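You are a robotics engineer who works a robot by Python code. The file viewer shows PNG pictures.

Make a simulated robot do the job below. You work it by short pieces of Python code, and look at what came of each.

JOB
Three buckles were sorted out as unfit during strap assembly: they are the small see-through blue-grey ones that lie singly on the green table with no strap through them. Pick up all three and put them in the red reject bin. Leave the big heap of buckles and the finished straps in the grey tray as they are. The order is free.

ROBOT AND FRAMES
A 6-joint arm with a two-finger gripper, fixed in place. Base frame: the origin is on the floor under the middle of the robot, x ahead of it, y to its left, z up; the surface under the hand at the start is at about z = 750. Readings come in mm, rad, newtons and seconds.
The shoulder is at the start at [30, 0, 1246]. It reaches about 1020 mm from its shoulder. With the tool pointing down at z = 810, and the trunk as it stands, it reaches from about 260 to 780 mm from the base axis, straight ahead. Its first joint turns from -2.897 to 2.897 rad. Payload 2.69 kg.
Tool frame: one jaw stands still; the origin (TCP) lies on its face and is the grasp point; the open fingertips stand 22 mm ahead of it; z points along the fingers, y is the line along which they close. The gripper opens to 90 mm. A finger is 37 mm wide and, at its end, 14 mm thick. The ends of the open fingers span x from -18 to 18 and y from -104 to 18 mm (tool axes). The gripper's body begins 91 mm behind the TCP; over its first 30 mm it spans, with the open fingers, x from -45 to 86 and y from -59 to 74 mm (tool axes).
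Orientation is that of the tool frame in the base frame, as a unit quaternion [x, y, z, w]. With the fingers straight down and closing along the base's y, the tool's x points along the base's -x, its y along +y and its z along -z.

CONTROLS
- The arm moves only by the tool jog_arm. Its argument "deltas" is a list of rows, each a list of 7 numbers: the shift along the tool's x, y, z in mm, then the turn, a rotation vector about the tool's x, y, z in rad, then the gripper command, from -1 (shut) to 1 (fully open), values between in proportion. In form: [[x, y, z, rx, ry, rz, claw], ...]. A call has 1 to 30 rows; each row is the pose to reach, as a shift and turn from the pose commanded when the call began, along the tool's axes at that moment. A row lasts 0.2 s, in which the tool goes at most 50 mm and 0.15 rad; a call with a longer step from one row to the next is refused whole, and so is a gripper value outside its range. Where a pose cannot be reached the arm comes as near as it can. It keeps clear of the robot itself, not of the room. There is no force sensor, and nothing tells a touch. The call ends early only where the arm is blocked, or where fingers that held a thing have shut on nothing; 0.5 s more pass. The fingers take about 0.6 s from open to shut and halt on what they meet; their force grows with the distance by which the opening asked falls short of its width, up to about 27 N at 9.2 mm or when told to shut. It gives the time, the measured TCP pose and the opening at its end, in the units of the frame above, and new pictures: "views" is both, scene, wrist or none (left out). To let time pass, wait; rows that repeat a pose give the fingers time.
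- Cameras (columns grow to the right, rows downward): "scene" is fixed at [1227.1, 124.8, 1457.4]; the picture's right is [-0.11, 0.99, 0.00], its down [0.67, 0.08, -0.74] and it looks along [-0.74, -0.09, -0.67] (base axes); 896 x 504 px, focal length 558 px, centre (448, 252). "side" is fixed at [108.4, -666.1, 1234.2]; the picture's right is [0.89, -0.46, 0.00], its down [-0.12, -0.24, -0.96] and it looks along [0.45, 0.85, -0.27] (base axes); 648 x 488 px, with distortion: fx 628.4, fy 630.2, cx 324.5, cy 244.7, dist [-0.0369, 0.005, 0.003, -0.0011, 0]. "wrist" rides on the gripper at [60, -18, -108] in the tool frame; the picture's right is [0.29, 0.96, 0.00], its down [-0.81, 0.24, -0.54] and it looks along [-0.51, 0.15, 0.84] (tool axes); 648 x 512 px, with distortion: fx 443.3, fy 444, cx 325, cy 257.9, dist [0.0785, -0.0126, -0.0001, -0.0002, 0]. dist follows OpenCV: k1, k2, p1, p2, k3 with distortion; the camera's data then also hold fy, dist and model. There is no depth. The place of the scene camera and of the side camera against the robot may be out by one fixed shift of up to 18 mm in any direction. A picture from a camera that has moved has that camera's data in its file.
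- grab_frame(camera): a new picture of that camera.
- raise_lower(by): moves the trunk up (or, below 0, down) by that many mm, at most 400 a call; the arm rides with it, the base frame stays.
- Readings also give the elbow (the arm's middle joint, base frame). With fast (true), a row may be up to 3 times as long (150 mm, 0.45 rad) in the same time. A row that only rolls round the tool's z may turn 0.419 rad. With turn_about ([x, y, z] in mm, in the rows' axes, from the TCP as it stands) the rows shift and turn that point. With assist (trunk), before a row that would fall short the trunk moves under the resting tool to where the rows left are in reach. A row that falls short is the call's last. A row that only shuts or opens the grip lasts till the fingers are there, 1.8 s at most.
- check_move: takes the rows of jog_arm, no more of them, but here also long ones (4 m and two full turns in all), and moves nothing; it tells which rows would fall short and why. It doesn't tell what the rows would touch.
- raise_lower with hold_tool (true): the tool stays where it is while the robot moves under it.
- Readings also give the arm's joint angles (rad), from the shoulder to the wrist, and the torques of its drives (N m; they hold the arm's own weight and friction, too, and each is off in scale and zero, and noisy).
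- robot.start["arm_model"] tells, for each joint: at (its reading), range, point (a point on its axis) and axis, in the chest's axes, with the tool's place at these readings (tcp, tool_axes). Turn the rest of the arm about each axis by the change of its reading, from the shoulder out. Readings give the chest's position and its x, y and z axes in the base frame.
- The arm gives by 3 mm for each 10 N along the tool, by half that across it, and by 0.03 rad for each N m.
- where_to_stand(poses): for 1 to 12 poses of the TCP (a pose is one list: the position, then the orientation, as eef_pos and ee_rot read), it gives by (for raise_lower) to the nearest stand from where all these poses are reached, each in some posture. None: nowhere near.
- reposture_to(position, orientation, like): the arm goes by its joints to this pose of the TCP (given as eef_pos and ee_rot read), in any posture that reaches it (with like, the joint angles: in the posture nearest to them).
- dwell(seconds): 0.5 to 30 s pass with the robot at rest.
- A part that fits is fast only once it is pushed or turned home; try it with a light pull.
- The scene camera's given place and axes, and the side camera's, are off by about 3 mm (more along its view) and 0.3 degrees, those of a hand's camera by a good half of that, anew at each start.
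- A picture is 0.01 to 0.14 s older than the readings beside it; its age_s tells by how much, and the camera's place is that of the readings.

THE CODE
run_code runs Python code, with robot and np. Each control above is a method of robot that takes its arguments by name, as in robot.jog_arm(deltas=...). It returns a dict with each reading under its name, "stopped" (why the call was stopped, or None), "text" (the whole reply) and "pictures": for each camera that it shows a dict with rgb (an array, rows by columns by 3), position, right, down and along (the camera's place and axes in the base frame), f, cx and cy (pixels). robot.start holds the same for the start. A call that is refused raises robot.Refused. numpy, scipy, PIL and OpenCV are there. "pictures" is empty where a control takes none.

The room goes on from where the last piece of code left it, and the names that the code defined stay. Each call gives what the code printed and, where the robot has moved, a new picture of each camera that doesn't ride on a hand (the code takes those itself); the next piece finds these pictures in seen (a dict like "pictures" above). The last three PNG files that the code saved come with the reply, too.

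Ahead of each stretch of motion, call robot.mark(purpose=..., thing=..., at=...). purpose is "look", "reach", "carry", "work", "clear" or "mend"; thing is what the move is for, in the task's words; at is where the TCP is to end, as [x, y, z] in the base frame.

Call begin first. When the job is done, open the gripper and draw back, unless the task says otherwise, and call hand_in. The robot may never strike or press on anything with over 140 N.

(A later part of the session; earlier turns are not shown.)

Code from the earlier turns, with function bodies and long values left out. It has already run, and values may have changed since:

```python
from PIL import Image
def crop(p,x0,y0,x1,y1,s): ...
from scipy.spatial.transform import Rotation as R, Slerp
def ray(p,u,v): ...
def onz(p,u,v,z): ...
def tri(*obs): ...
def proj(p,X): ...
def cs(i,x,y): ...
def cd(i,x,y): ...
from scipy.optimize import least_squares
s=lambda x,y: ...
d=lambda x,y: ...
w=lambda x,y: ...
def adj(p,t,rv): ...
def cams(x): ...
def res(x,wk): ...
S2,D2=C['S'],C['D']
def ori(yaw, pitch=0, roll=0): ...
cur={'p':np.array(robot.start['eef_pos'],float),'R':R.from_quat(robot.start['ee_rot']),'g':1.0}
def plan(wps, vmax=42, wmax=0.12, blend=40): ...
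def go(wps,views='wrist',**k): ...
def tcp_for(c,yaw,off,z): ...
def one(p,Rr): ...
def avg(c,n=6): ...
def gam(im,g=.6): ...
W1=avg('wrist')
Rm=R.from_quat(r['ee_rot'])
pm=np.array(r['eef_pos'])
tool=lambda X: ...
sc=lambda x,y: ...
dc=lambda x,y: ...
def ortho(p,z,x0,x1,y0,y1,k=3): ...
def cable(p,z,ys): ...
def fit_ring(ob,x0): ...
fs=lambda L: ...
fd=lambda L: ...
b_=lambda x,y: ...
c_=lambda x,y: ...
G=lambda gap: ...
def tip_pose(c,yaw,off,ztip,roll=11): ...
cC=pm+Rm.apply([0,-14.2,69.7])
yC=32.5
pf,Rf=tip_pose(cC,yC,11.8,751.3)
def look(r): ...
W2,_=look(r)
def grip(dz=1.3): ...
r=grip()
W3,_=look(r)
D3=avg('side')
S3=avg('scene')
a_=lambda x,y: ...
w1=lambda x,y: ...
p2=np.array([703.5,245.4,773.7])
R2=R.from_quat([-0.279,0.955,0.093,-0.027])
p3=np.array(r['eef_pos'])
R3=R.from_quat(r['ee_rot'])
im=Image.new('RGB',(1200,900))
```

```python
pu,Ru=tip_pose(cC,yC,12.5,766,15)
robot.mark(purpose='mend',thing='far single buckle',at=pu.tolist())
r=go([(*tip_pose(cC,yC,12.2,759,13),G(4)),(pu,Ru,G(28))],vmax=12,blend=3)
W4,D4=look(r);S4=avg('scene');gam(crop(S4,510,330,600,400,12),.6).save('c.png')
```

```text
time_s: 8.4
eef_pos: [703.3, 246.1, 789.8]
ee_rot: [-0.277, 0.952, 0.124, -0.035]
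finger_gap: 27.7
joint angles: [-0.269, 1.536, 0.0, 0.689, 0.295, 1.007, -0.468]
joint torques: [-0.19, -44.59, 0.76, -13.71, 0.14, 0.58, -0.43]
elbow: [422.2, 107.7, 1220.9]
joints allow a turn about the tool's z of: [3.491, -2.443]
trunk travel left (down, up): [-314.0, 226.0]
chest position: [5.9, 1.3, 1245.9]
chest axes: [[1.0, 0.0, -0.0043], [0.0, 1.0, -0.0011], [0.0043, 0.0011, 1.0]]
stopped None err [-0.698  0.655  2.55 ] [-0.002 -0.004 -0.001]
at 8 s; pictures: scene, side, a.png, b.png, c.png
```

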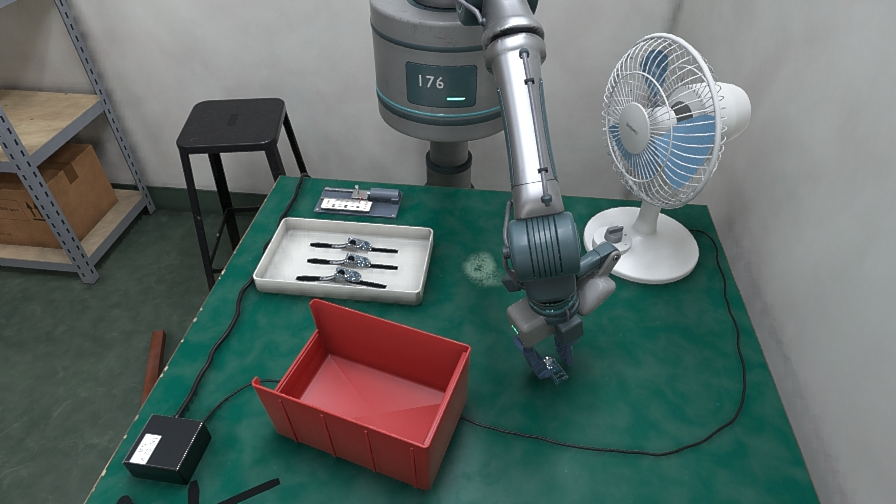

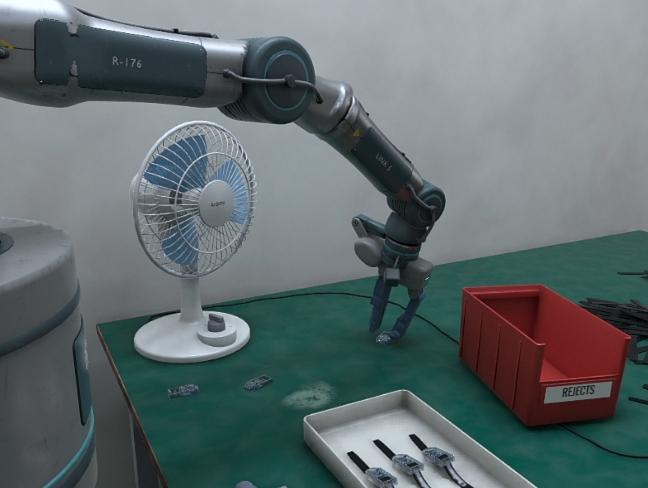

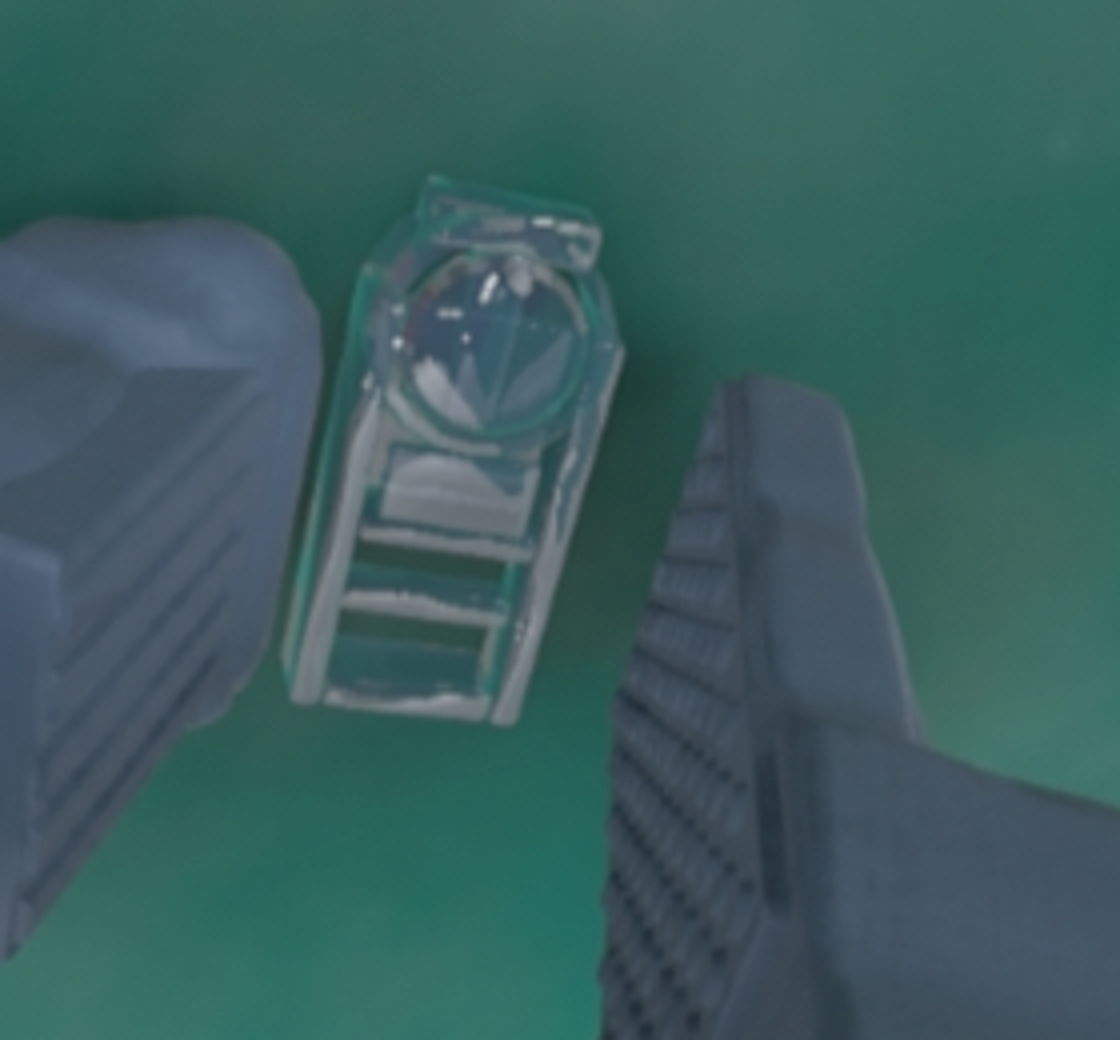

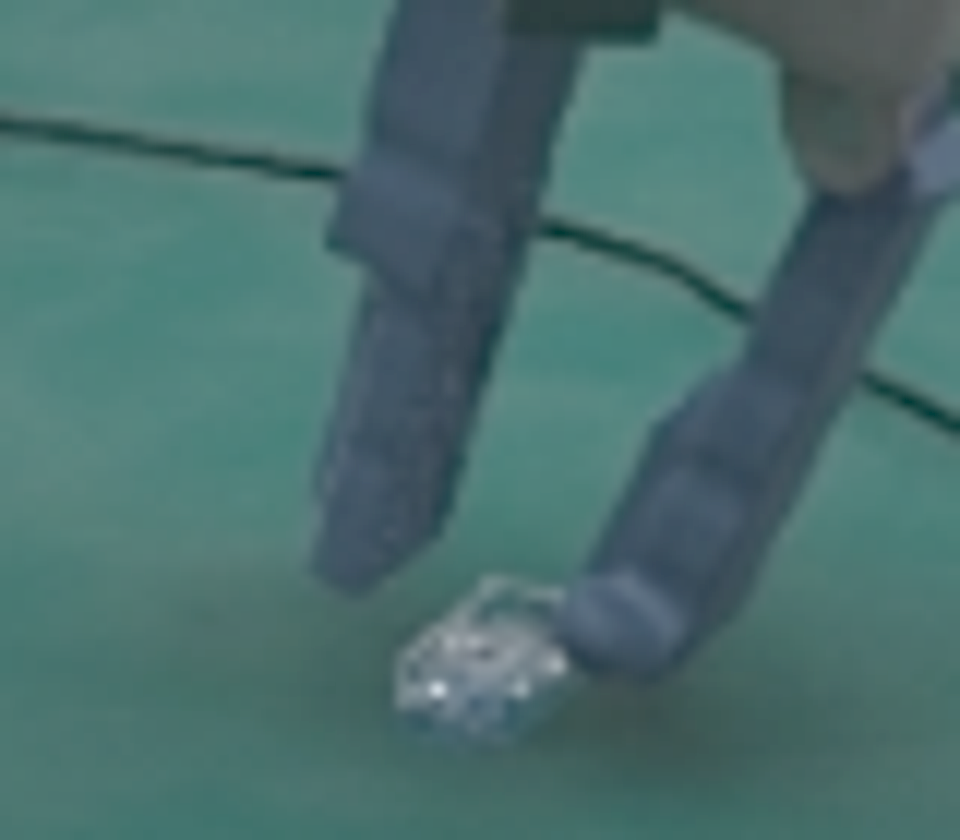

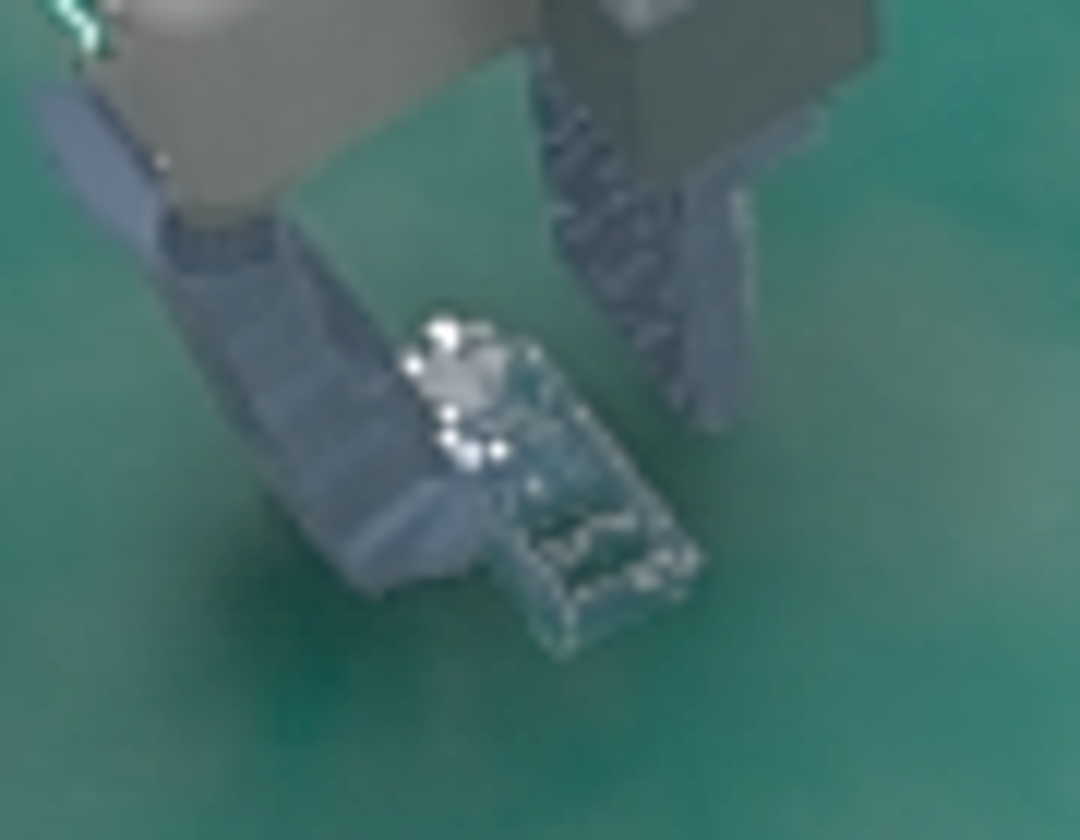

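```python
s4=lambda x,y:(510+x/12-.5,330+y/12-.5)
Ry=R.from_euler('z',yC,degrees=True)
for nm,a,b in [('rail L top',(303,700),(572,605)),('rail L bottom',(287,662),(563,655)),('rail R top',(508,722),(702,555)),('wall R',(622,352),(535,350)),('dome',(497,345),(462,375))]:
    X=tri((W4,*a_(*a)),(S2,*s4(*b)));print(nm,X,Ry.inv().apply(X[0]-cC))
print('speck',tri((W4,*a_(1063,147)),(W1,544,62)))
for z in (747,748.5,750): print(z,[Ry.inv().apply(onz(W4,*a_(*q),z)-cC).round(1) for q in [(283,660),(362,267)]])
p4=np.array(r['eef_pos']);R4=R.from_quat(r['ee_rot'])
X=tri((W4,*a_(615,695)),(S2,*s4(700,432)));print('fixed tip far corner',X,R4.inv().apply(X[0]-p4))
X=tri((W4,*a_(727,380)),(S2,*s4(555,252)));print('fixed tip near corner',X,R4.inv().apply(X[0]-p4))
```

```text
rail L top (array([734.5, 242.3, 758.5]), [np.float64(0.4), np.float64(0.4)]) [ 24.035 -12.236   1.753]
rail L bottom (array([736. , 242.5, 750.2]), [np.float64(0.6), np.float64(0.6)]) [ 25.408 -12.873  -6.547]
rail R top (array([724.6, 258.7, 757.8]), [np.float64(0.3), np.float64(0.3)]) [24.497  6.915  1.053]
wall R (array([693.6, 239.6, 756. ]), [np.float64(0.8), np.float64(0.8)]) [-11.91    7.463  -0.747]
dome (array([700.1, 230.3, 758. ]), [np.float64(1.2), np.float64(1.2)]) [-11.425  -3.873   1.253]
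speck (array([636.5, 267.9, 753.9]), [np.float64(21.4), np.float64(21.4)])
747 [array([ 27.5, -12. ,  -9.7]), array([-11.1, -12.3,  -9.7])]
748.5 [array([ 26.6, -12.3,  -8.2]), array([-11.6, -12.5,  -8.2])]
750 [array([ 25.6, -12.6,  -6.7]), array([-12.1, -12.8,  -6.7])]
fixed tip far corner (array([713.2, 257.6, 767.5]), [np.float64(0.4), np.float64(0.4)]) [-14.477  -1.456  22.712]
fixed tip near corner (array([687.9, 240.7, 769.1]), [np.float64(0.9), np.float64(0.9)]) [15.937 -1.704 20.927]
at 8 s; pictures: none, as the robot has not moved
```

```python
cC2=cC+Ry.apply([-1,-2.5,0])
pf,Rf=tip_pose(cC2,yC,13,750.3,15)
robot.mark(purpose='mend',thing='far single buckle',at=pf.tolist())
r=go([(*tip_pose(cC2,yC,13,755,15),G(23)),(pf,Rf,G(23))],vmax=10,blend=3)
W5,D5=look(r);S5=avg('scene');gam(crop(S5,510,330,600,400,12),.6).save('c.png')
```

```text
time_s: 9.5
eef_pos: [704.5, 242.9, 775.3]
ee_rot: [-0.277, 0.952, 0.124, -0.036]
finger_gap: 22.5
joint angles: [-0.265, 1.585, 0.0, 0.625, 0.288, 1.025, -0.464]
joint torques: [-0.23, -42.24, 0.9, -12.08, -0.01, 0.49, -0.22]
elbow: [420.6, 103.4, 1201.9]
joints allow a turn about the tool's z of: [3.316, -2.443]
trunk travel left (down, up): [-314.0, 226.0]
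chest position: [5.7, 0.7, 1245.1]
chest axes: [[1.0, 0.0, -0.004], [0.0, 1.0, -0.0009], [0.004, 0.0009, 1.0]]
stopped None err [ 0.271 -0.321  3.75 ] [-0.002 -0.002 -0.001]
at 9 s; pictures: scene, side, a.png, b.png, c.png
```

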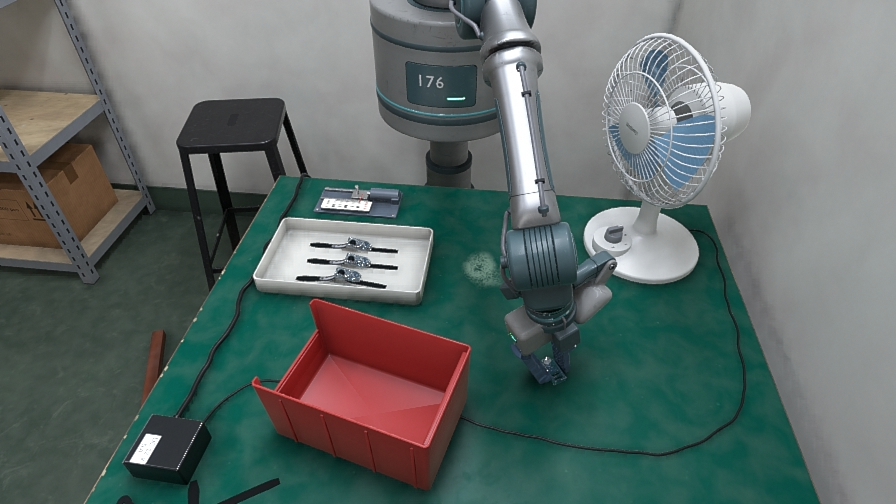

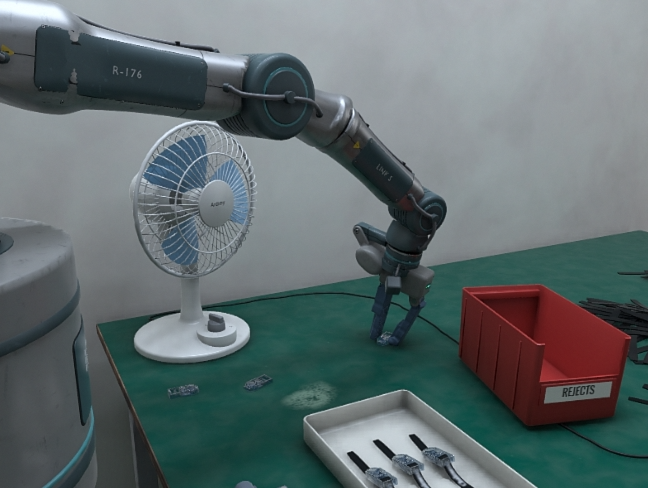

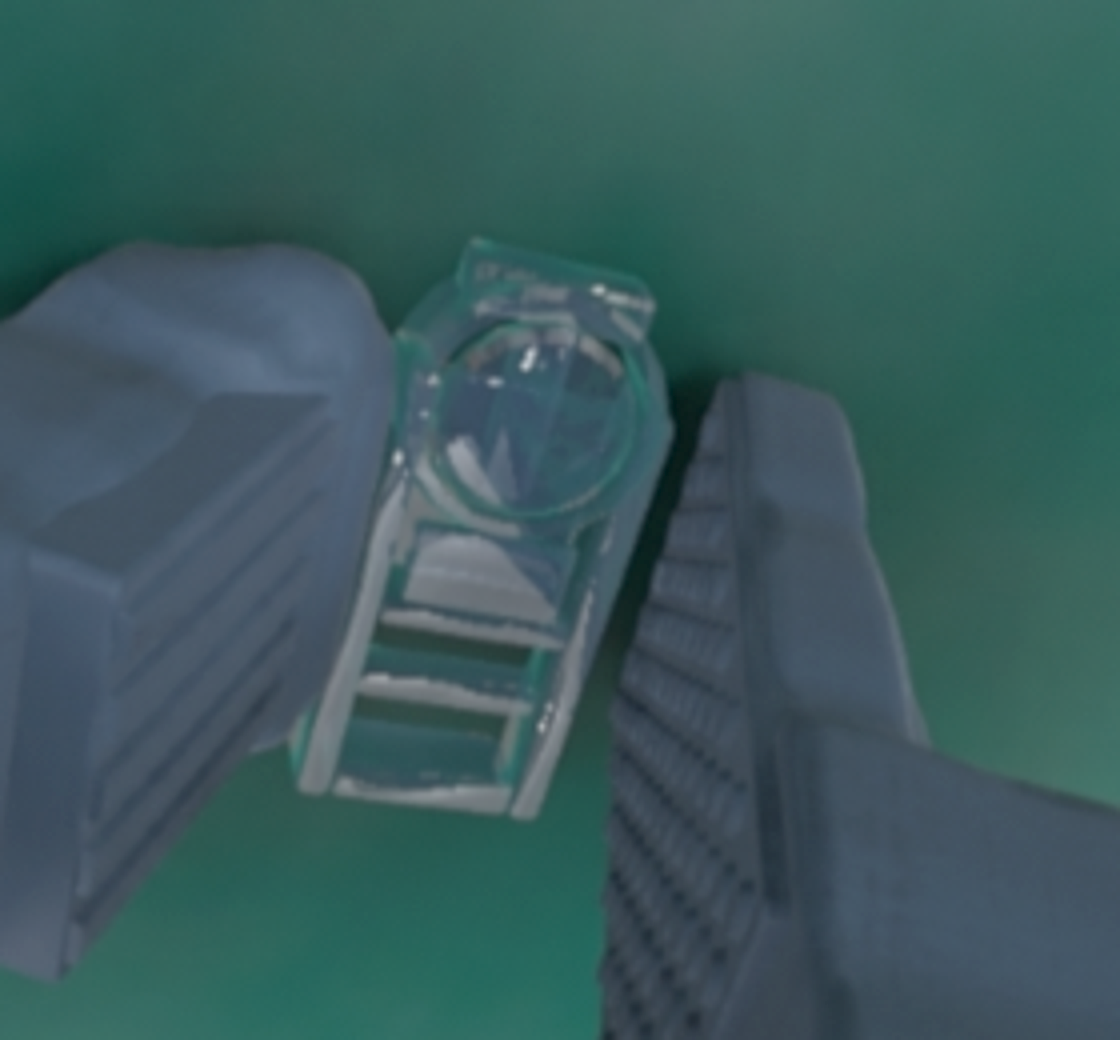

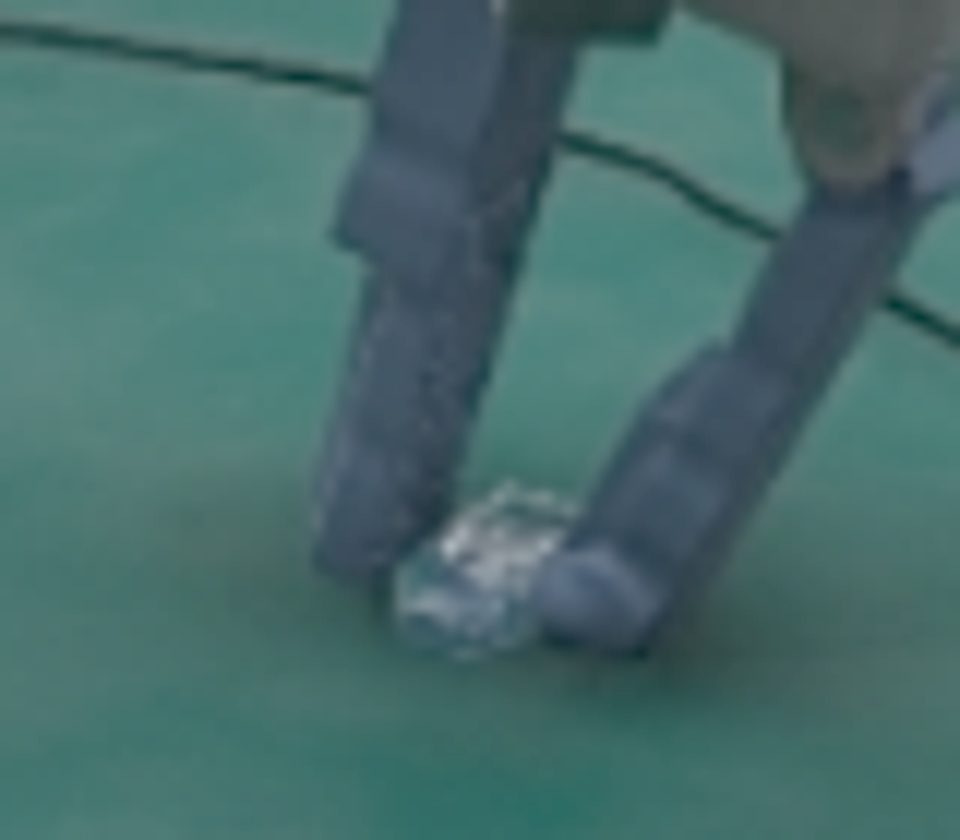

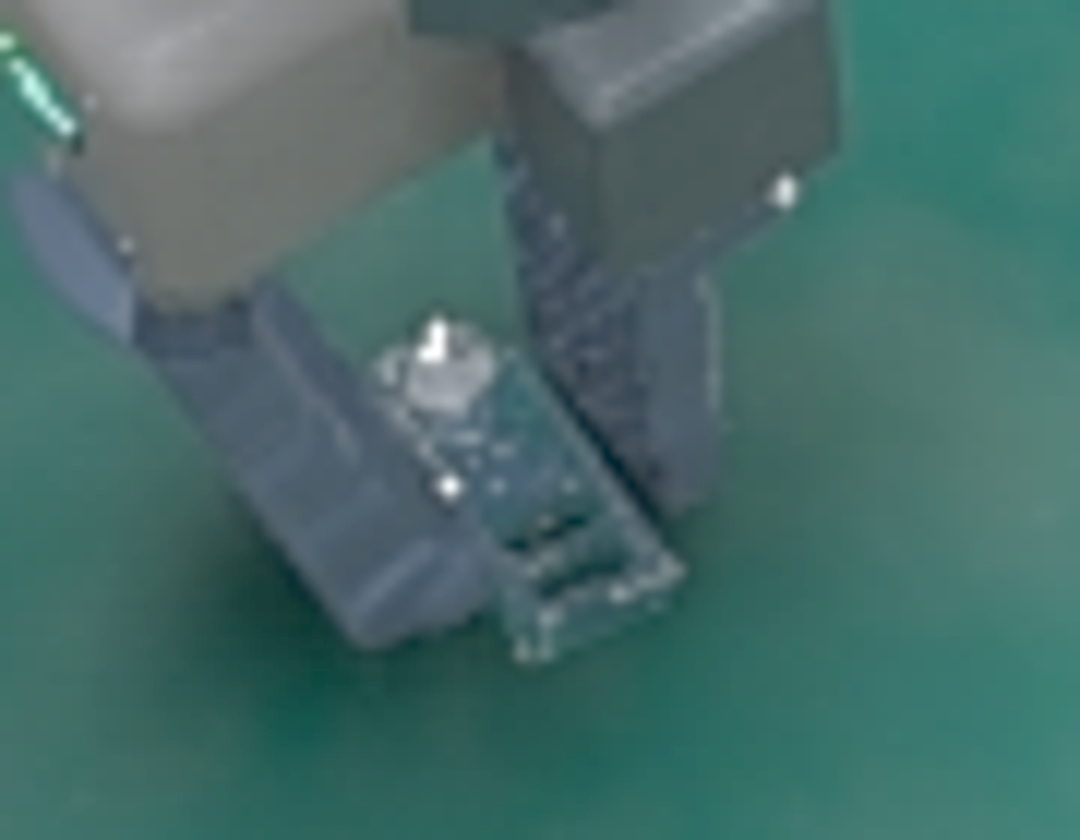

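```python
pf,Rf=tip_pose(cC2,yC,11.5,748.8,11)
rows=plan([(pf,Rf,G(23))],vmax=5,wmax=.06)
rows.append(rows[-1][:6]+[G(17)])
r=robot.jog_arm(deltas=rows);cur.update(p=pf,R=Rf,g=G(17));print(len(rows),r['text'],np.array(r['eef_pos'])-pf)
W6,D6=look(r);S6=avg('scene');gam(crop(S6,510,330,600,400,12),.6).save('c.png')
print(robot.grab_frame(camera='wrist')['text'])
```

```text
4 time_s: 11.3
eef_pos: [704.4, 242.5, 771.3]
ee_rot: [-0.279, 0.955, 0.093, -0.026]
finger_gap: 19.8
joint angles: [-0.284, 1.553, 0.0, 0.696, 0.229, 0.953, -0.421]
joint torques: [-0.08, -43.87, 1.09, -13.54, -0.06, 0.27, -0.41]
elbow: [421.6, 112.6, 1212.5]
joints allow a turn about the tool's z of: [3.316, -2.443]
trunk travel left (down, up): [-314.0, 226.0]
chest position: [5.8, 1.0, 1245.1]
chest axes: [[1.0, 0.0, -0.0041], [0.0, 1.0, -0.0012], [0.0041, 0.0012, 1.0]] [ 0.169 -0.718  0.904]
taken
at 11 s; pictures: scene, side, a.png, b.png, c.png
```

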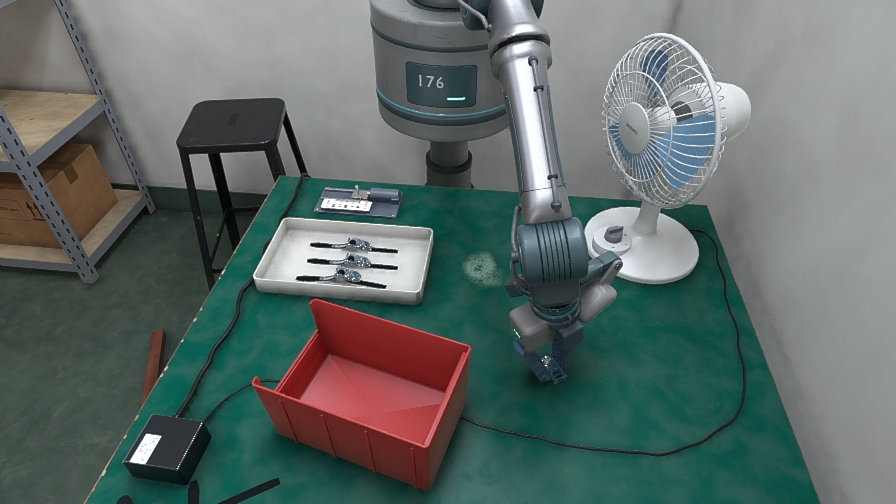

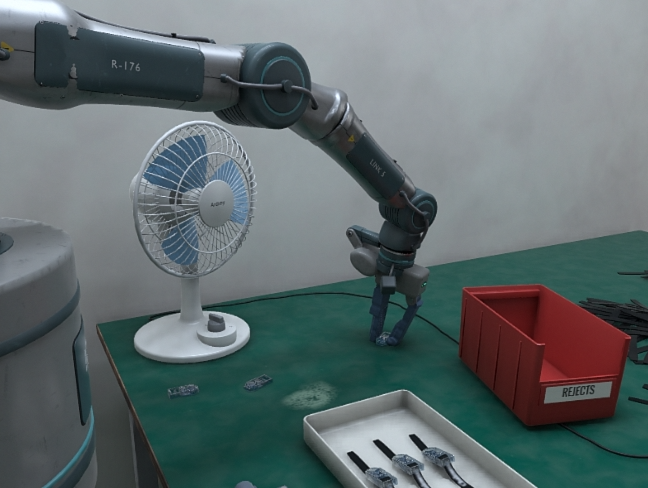

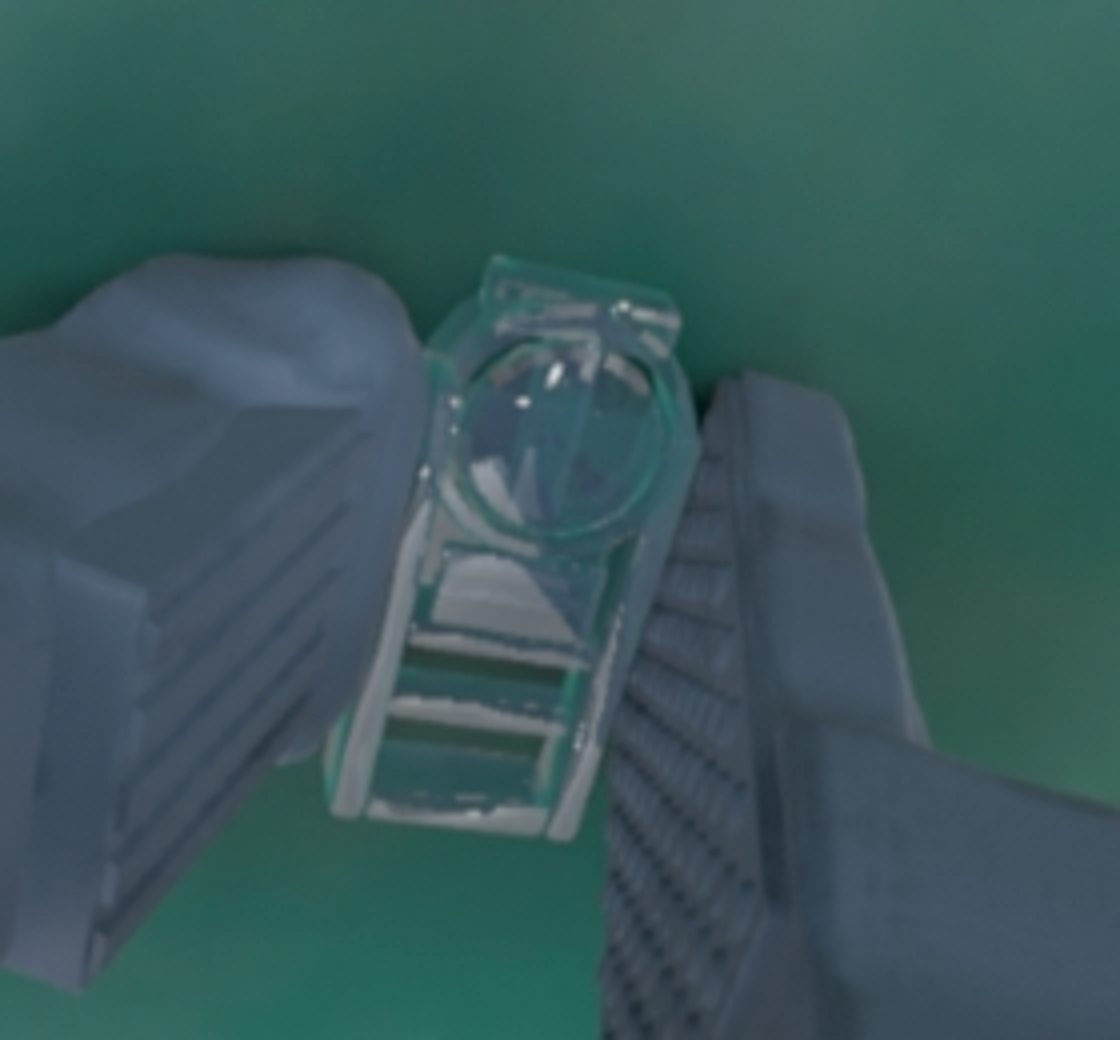

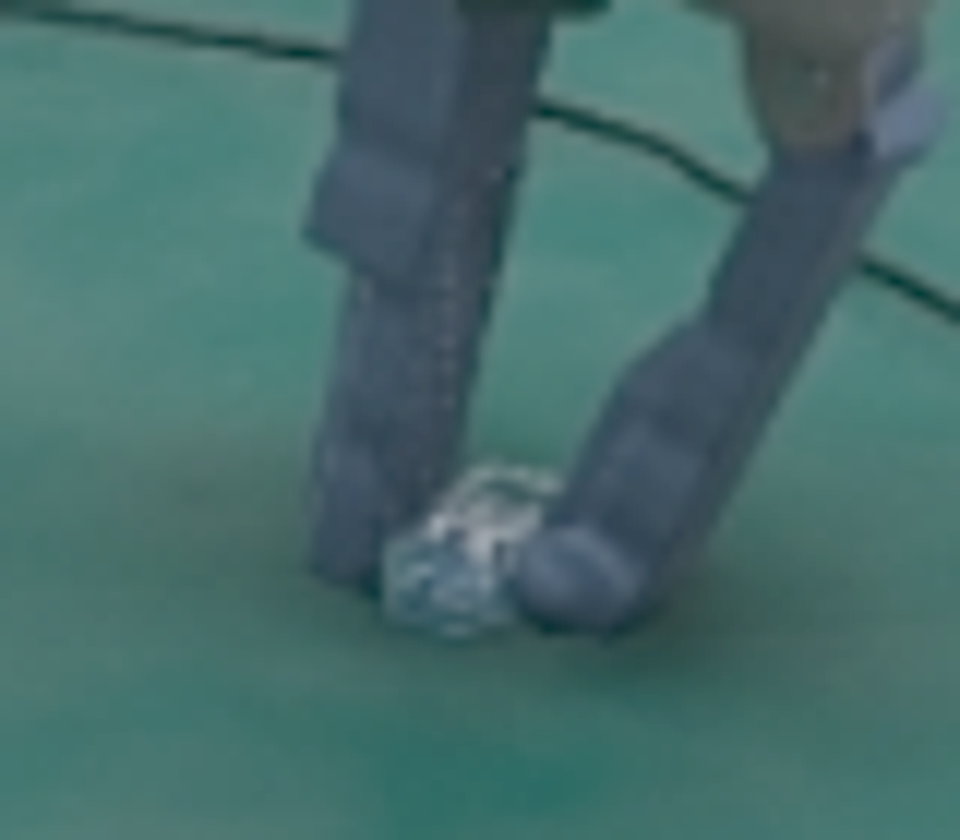

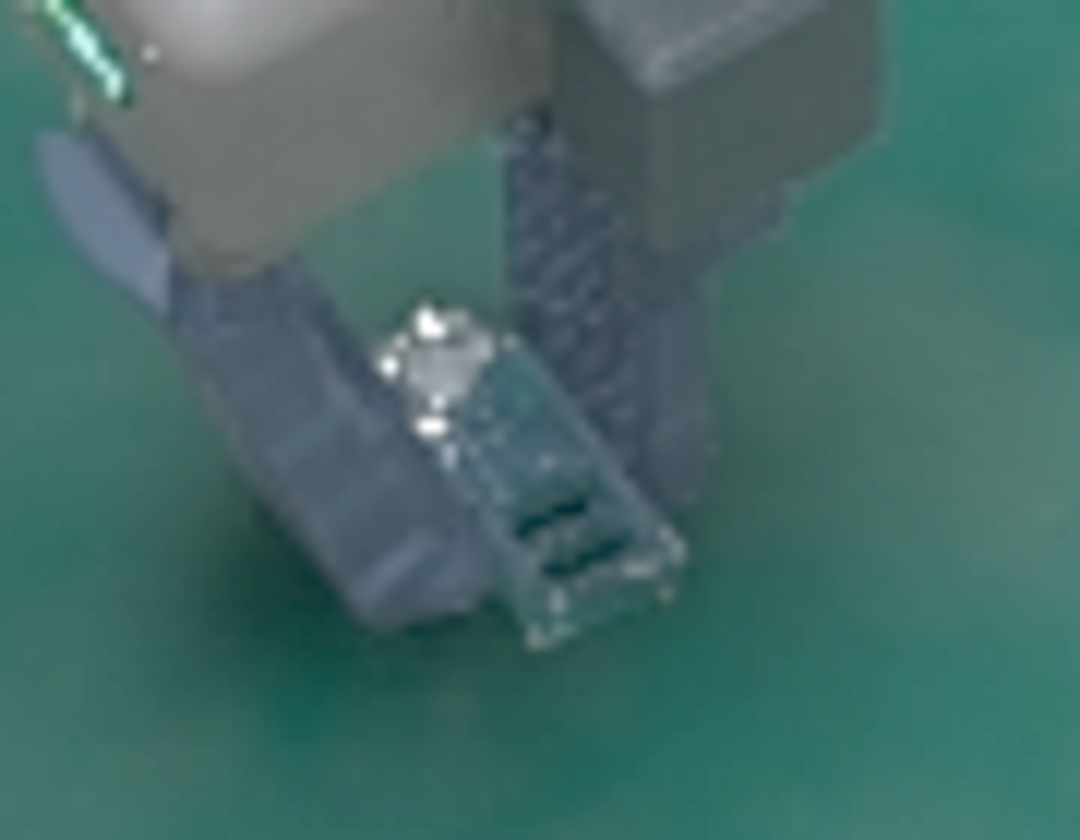

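```python
drop=np.array([812,-25,803.]);Rd=ori(-14,6,0)
print(robot.check_move(deltas=[one(cur['p']+[0,0,160],ori(25,2,6)),one(drop+[-6,0,135],Rd),one(drop,Rd)])['text'])
robot.mark(purpose='carry',thing='far single buckle',at=drop.tolist())
r=go([(cur['p']+[0,0,30],cur['R'],G(17))],vmax=20)
W7,D7=look(r)
```

```text
every row is in reach
time_s: 12.6
eef_pos: [702.3, 243.2, 800.9]
ee_rot: [-0.279, 0.955, 0.093, -0.026]
finger_gap: 19.8
joint angles: [-0.284, 1.473, 0.0, 0.785, 0.229, 0.944, -0.422]
joint torques: [0.13, -45.05, 1.09, -13.24, -0.03, 0.37, -0.27]
elbow: [421.1, 116.3, 1244.9]
joints allow a turn about the tool's z of: [3.316, -2.443]
trunk travel left (down, up): [-314.0, 226.0]
chest position: [6.0, 1.1, 1245.1]
chest axes: [[1.0, 0.0, -0.0043], [0.0, 1.0, -0.0012], [0.0043, 0.0012, 1.0]]
stopped None err [-1.931 -0.018  0.504] [ 0.002 -0.001  0.001]
at 13 s; pictures: scene, side, a.png, b.png
```

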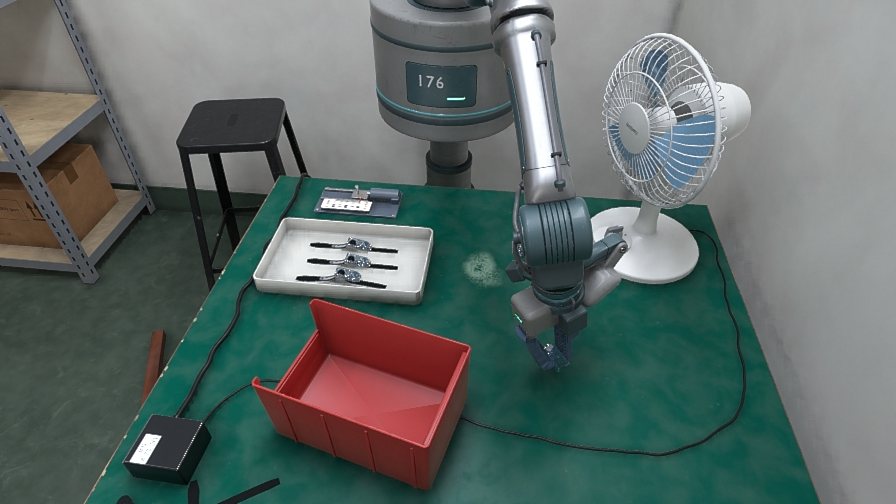

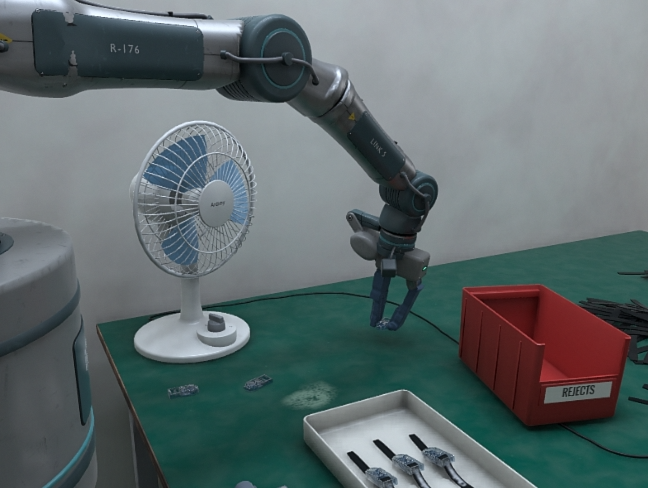

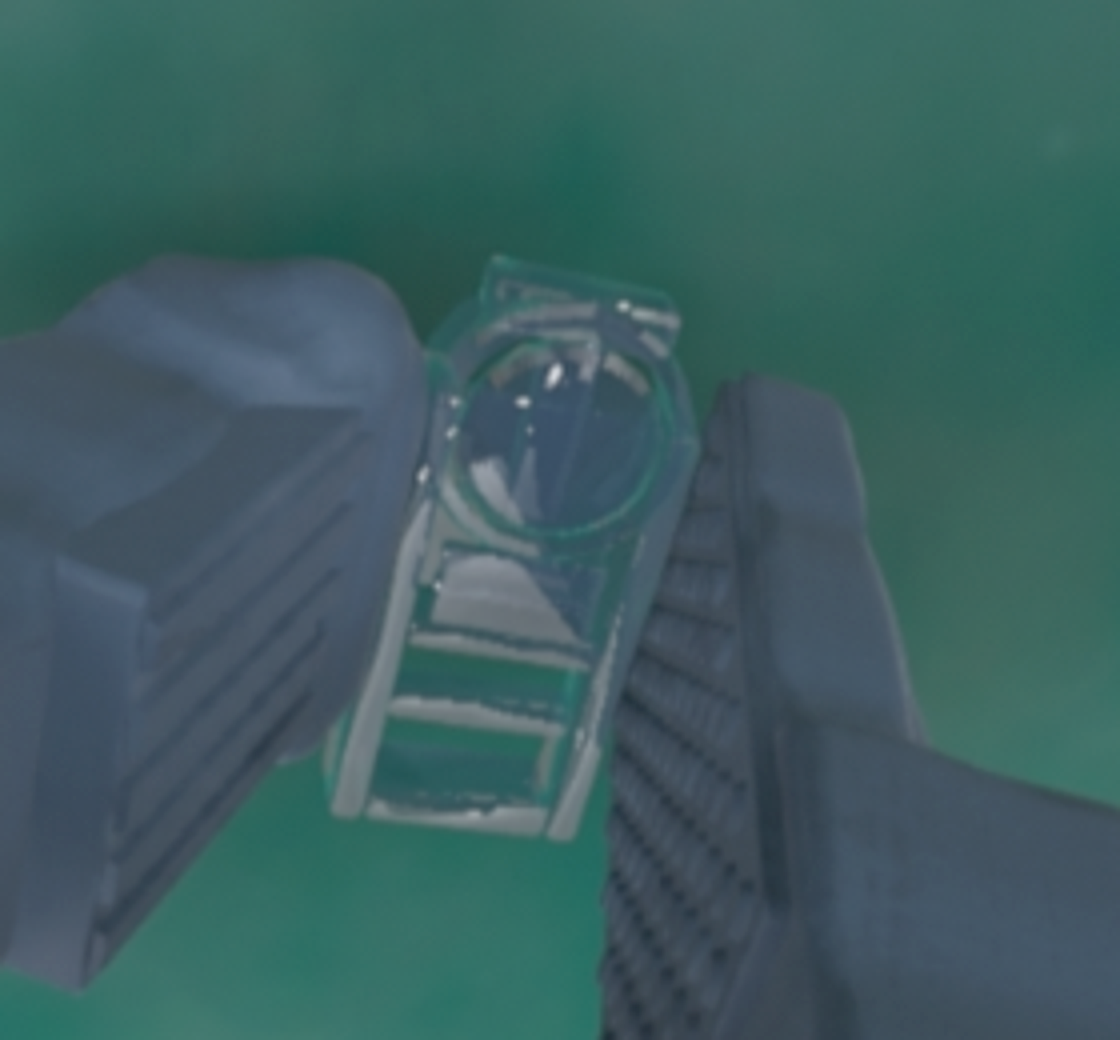

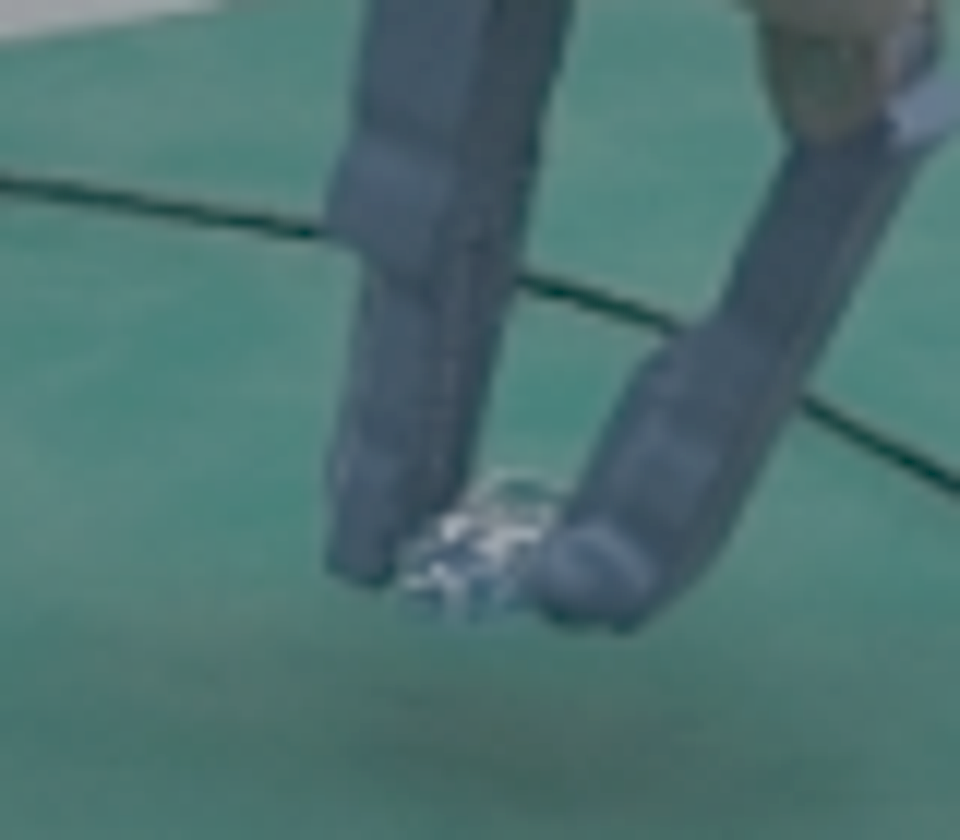

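```python
def drop_at(t): return np.array([808+.247*t,-13+.969*t,805.])
drop=drop_at(40)
wps=[(np.array([720,215,935.]),ori(22,2,7),G(17)),(drop+[-10,0,130],Rd,G(17)),(drop,Rd,G(17))]
chk=robot.check_move(deltas=plan(wps,blend=60))['text'];print(chk)
assert 'every row' in chk
robot.mark(purpose='carry',thing='far single buckle',at=drop.tolist())
r=go(wps,blend=60)
gam(Image.fromarray(r['pictures']['wrist']['rgb']),.8).save('a.png')
```

```text
would fall short: row 15 (row 15: the arm is stretched; short by 9.0 mm and 0.0 rad; the last pose is in reach with the trunk moved by -50.0 mm; with assist the robot looks for a place from which the rows are in reach)
Traceback (most recent call last):
  File "code18", line 6, in <module>
    assert 'every row' in chk
           ^^^^^^^^^^^^^^^^^^
AssertionError
at 13 s; pictures: scene, side
```

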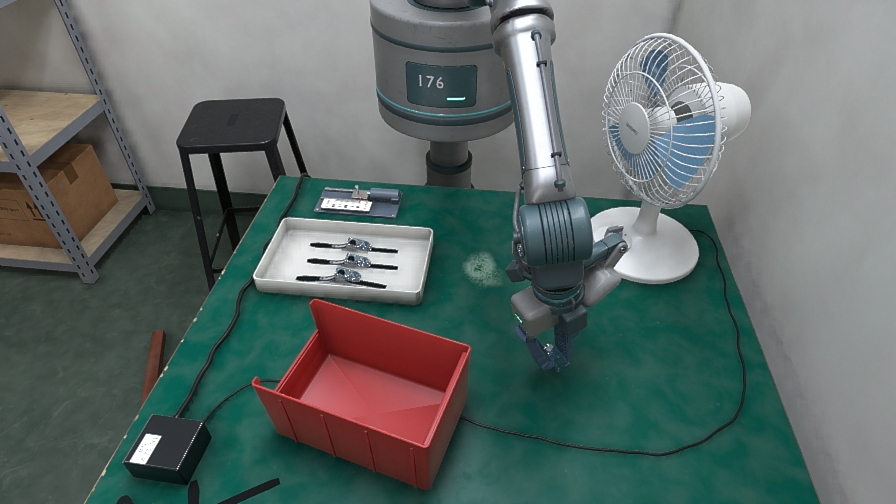

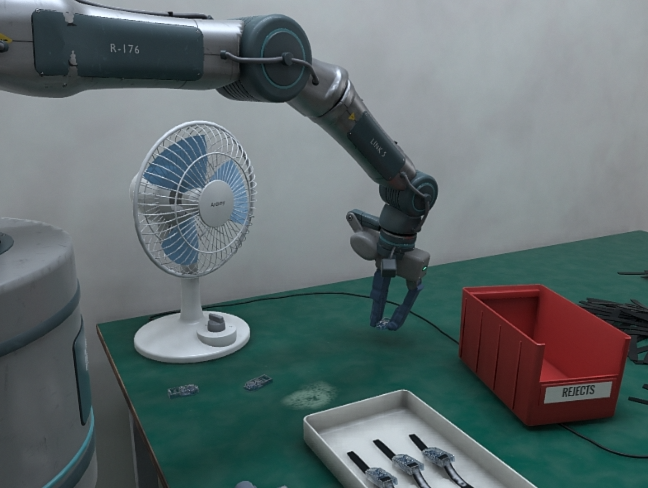

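```python
def drop_at(t): return np.array([803+.247*t,-12+.969*t,804.])
Rd=ori(-14,7,0);drop=drop_at(22)
wps=[(np.array([720,215,935.]),ori(22,2,7),G(17)),(drop+[-6,0,130],Rd,G(17)),(drop,Rd,G(17))]
chk=robot.check_move(deltas=plan(wps,blend=60))['text'];print(chk)
assert 'every row' in chk
robot.mark(purpose='carry',thing='far single buckle',at=drop.tolist())
r=go(wps,blend=60)
gam(Image.fromarray(r['pictures']['wrist']['rgb']),.8).save('a.png')
```

```text
every row is in reach
time_s: 16.7
eef_pos: [808.5, 7.6, 807.0]
ee_rot: [0.12, 0.991, -0.008, 0.059]
finger_gap: 19.8
joint angles: [-0.019, 1.567, 0.0, 0.55, -0.038, 0.904, 0.284]
joint torques: [-0.47, -47.3, 1.04, -14.55, -0.19, -0.22, -0.35]
elbow: [436.4, 9.5, 1208.9]
joints allow a turn about the tool's z of: [2.618, -3.316]
trunk travel left (down, up): [-314.0, 226.0]
chest position: [6.4, 0.2, 1244.4]
chest axes: [[1.0, 0.0, -0.0045], [0.0, 1.0, -0.0001], [0.0045, 0.0001, 1.0]]
stopped None err [ 0.066 -1.718  3.   ] [-0.001  0.003  0.003]
at 17 s; pictures: scene, side, a.png
```

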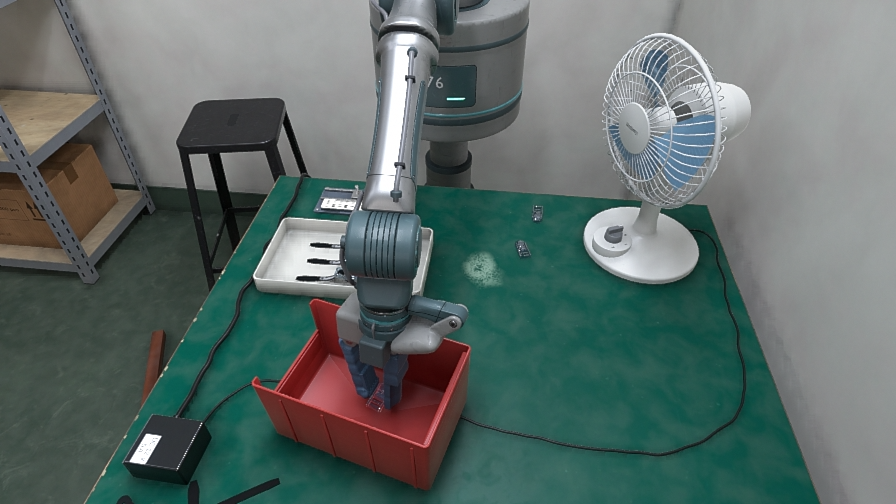

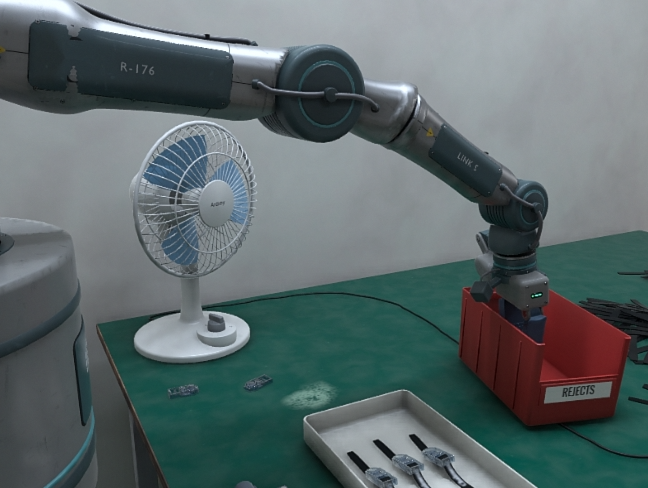

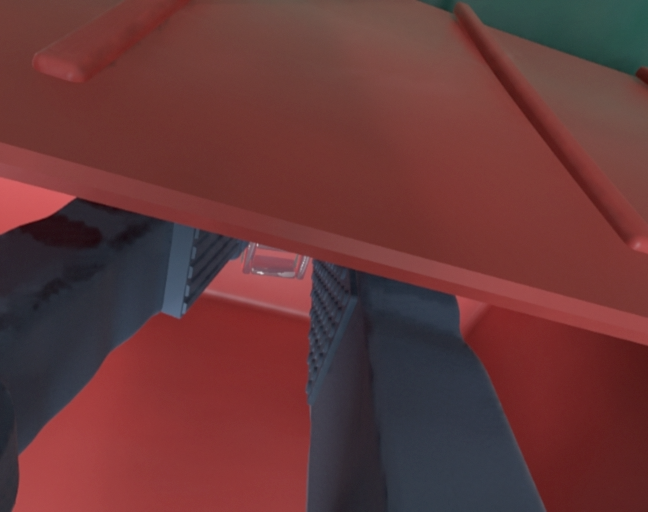

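```python
def release():
    r=robot.jog_arm(deltas=[[0,0,0,0,0,0,G(30)]]);cur['g']=G(30);print('gap',r['finger_gap'])
robot.mark(purpose='clear',thing='far single buckle',at=drop.tolist())
release()
cB=np.array([439,187.,757]);yB=16
pB,RB=tip_pose(cB,yB,14,785,11)
wps=[(drop+[-6,0,135],Rd,G(30)),(np.array([690,65,935.]),ori(-5,5,3),G(30)),(pB+[0,0,55],RB,G(30)),(pB,RB,G(30))]
chk=robot.check_move(deltas=plan(wps,blend=50))['text'];print(chk)
assert 'every row' in chk
robot.mark(purpose='reach',thing='middle single buckle',at=pB.tolist())
r=go(wps,blend=50)
def look2(r,c):
    Wn=avg('wrist',3);Sn=avg('scene',3);u,v=proj(S2,c)[0].astype(int)
    gam(crop(Wn,160,40,440,300,4),.7).save('a.png');gam(crop(Sn,u-40,v-40,u+40,v+30,12),.6).save('b.png');return Wn,Sn
e_=lambda x,y:(160+x/4-.5,40+y/4-.5)
W8,S8=look2(r,cB)
```

```text
gap 30.0
every row is in reach
time_s: 21.9
eef_pos: [435.2, 196.0, 807.3]
ee_rot: [-0.138, 0.986, 0.094, -0.013]
finger_gap: 30.0
joint angles: [-0.351, 1.047, 0.0, 2.014, 1.251, 0.199, -1.169]
joint torques: [0.09, -33.93, 0.82, -3.28, -0.01, 0.53, -0.29]
elbow: [379.2, 130.0, 1410.1]
joints allow a turn about the tool's z of: [4.189, -1.92]
trunk travel left (down, up): [-314.0, 226.0]
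chest position: [3.6, 1.4, 1244.2]
chest axes: [[1.0, 0.0, -0.0033], [0.0, 1.0, -0.0011], [0.0033, 0.0011, 1.0]]
stopped None err [-1.098 -0.422  0.704] [-0.002 -0.001 -0.001]
at 22 s; pictures: scene, side, a.png, b.png
```

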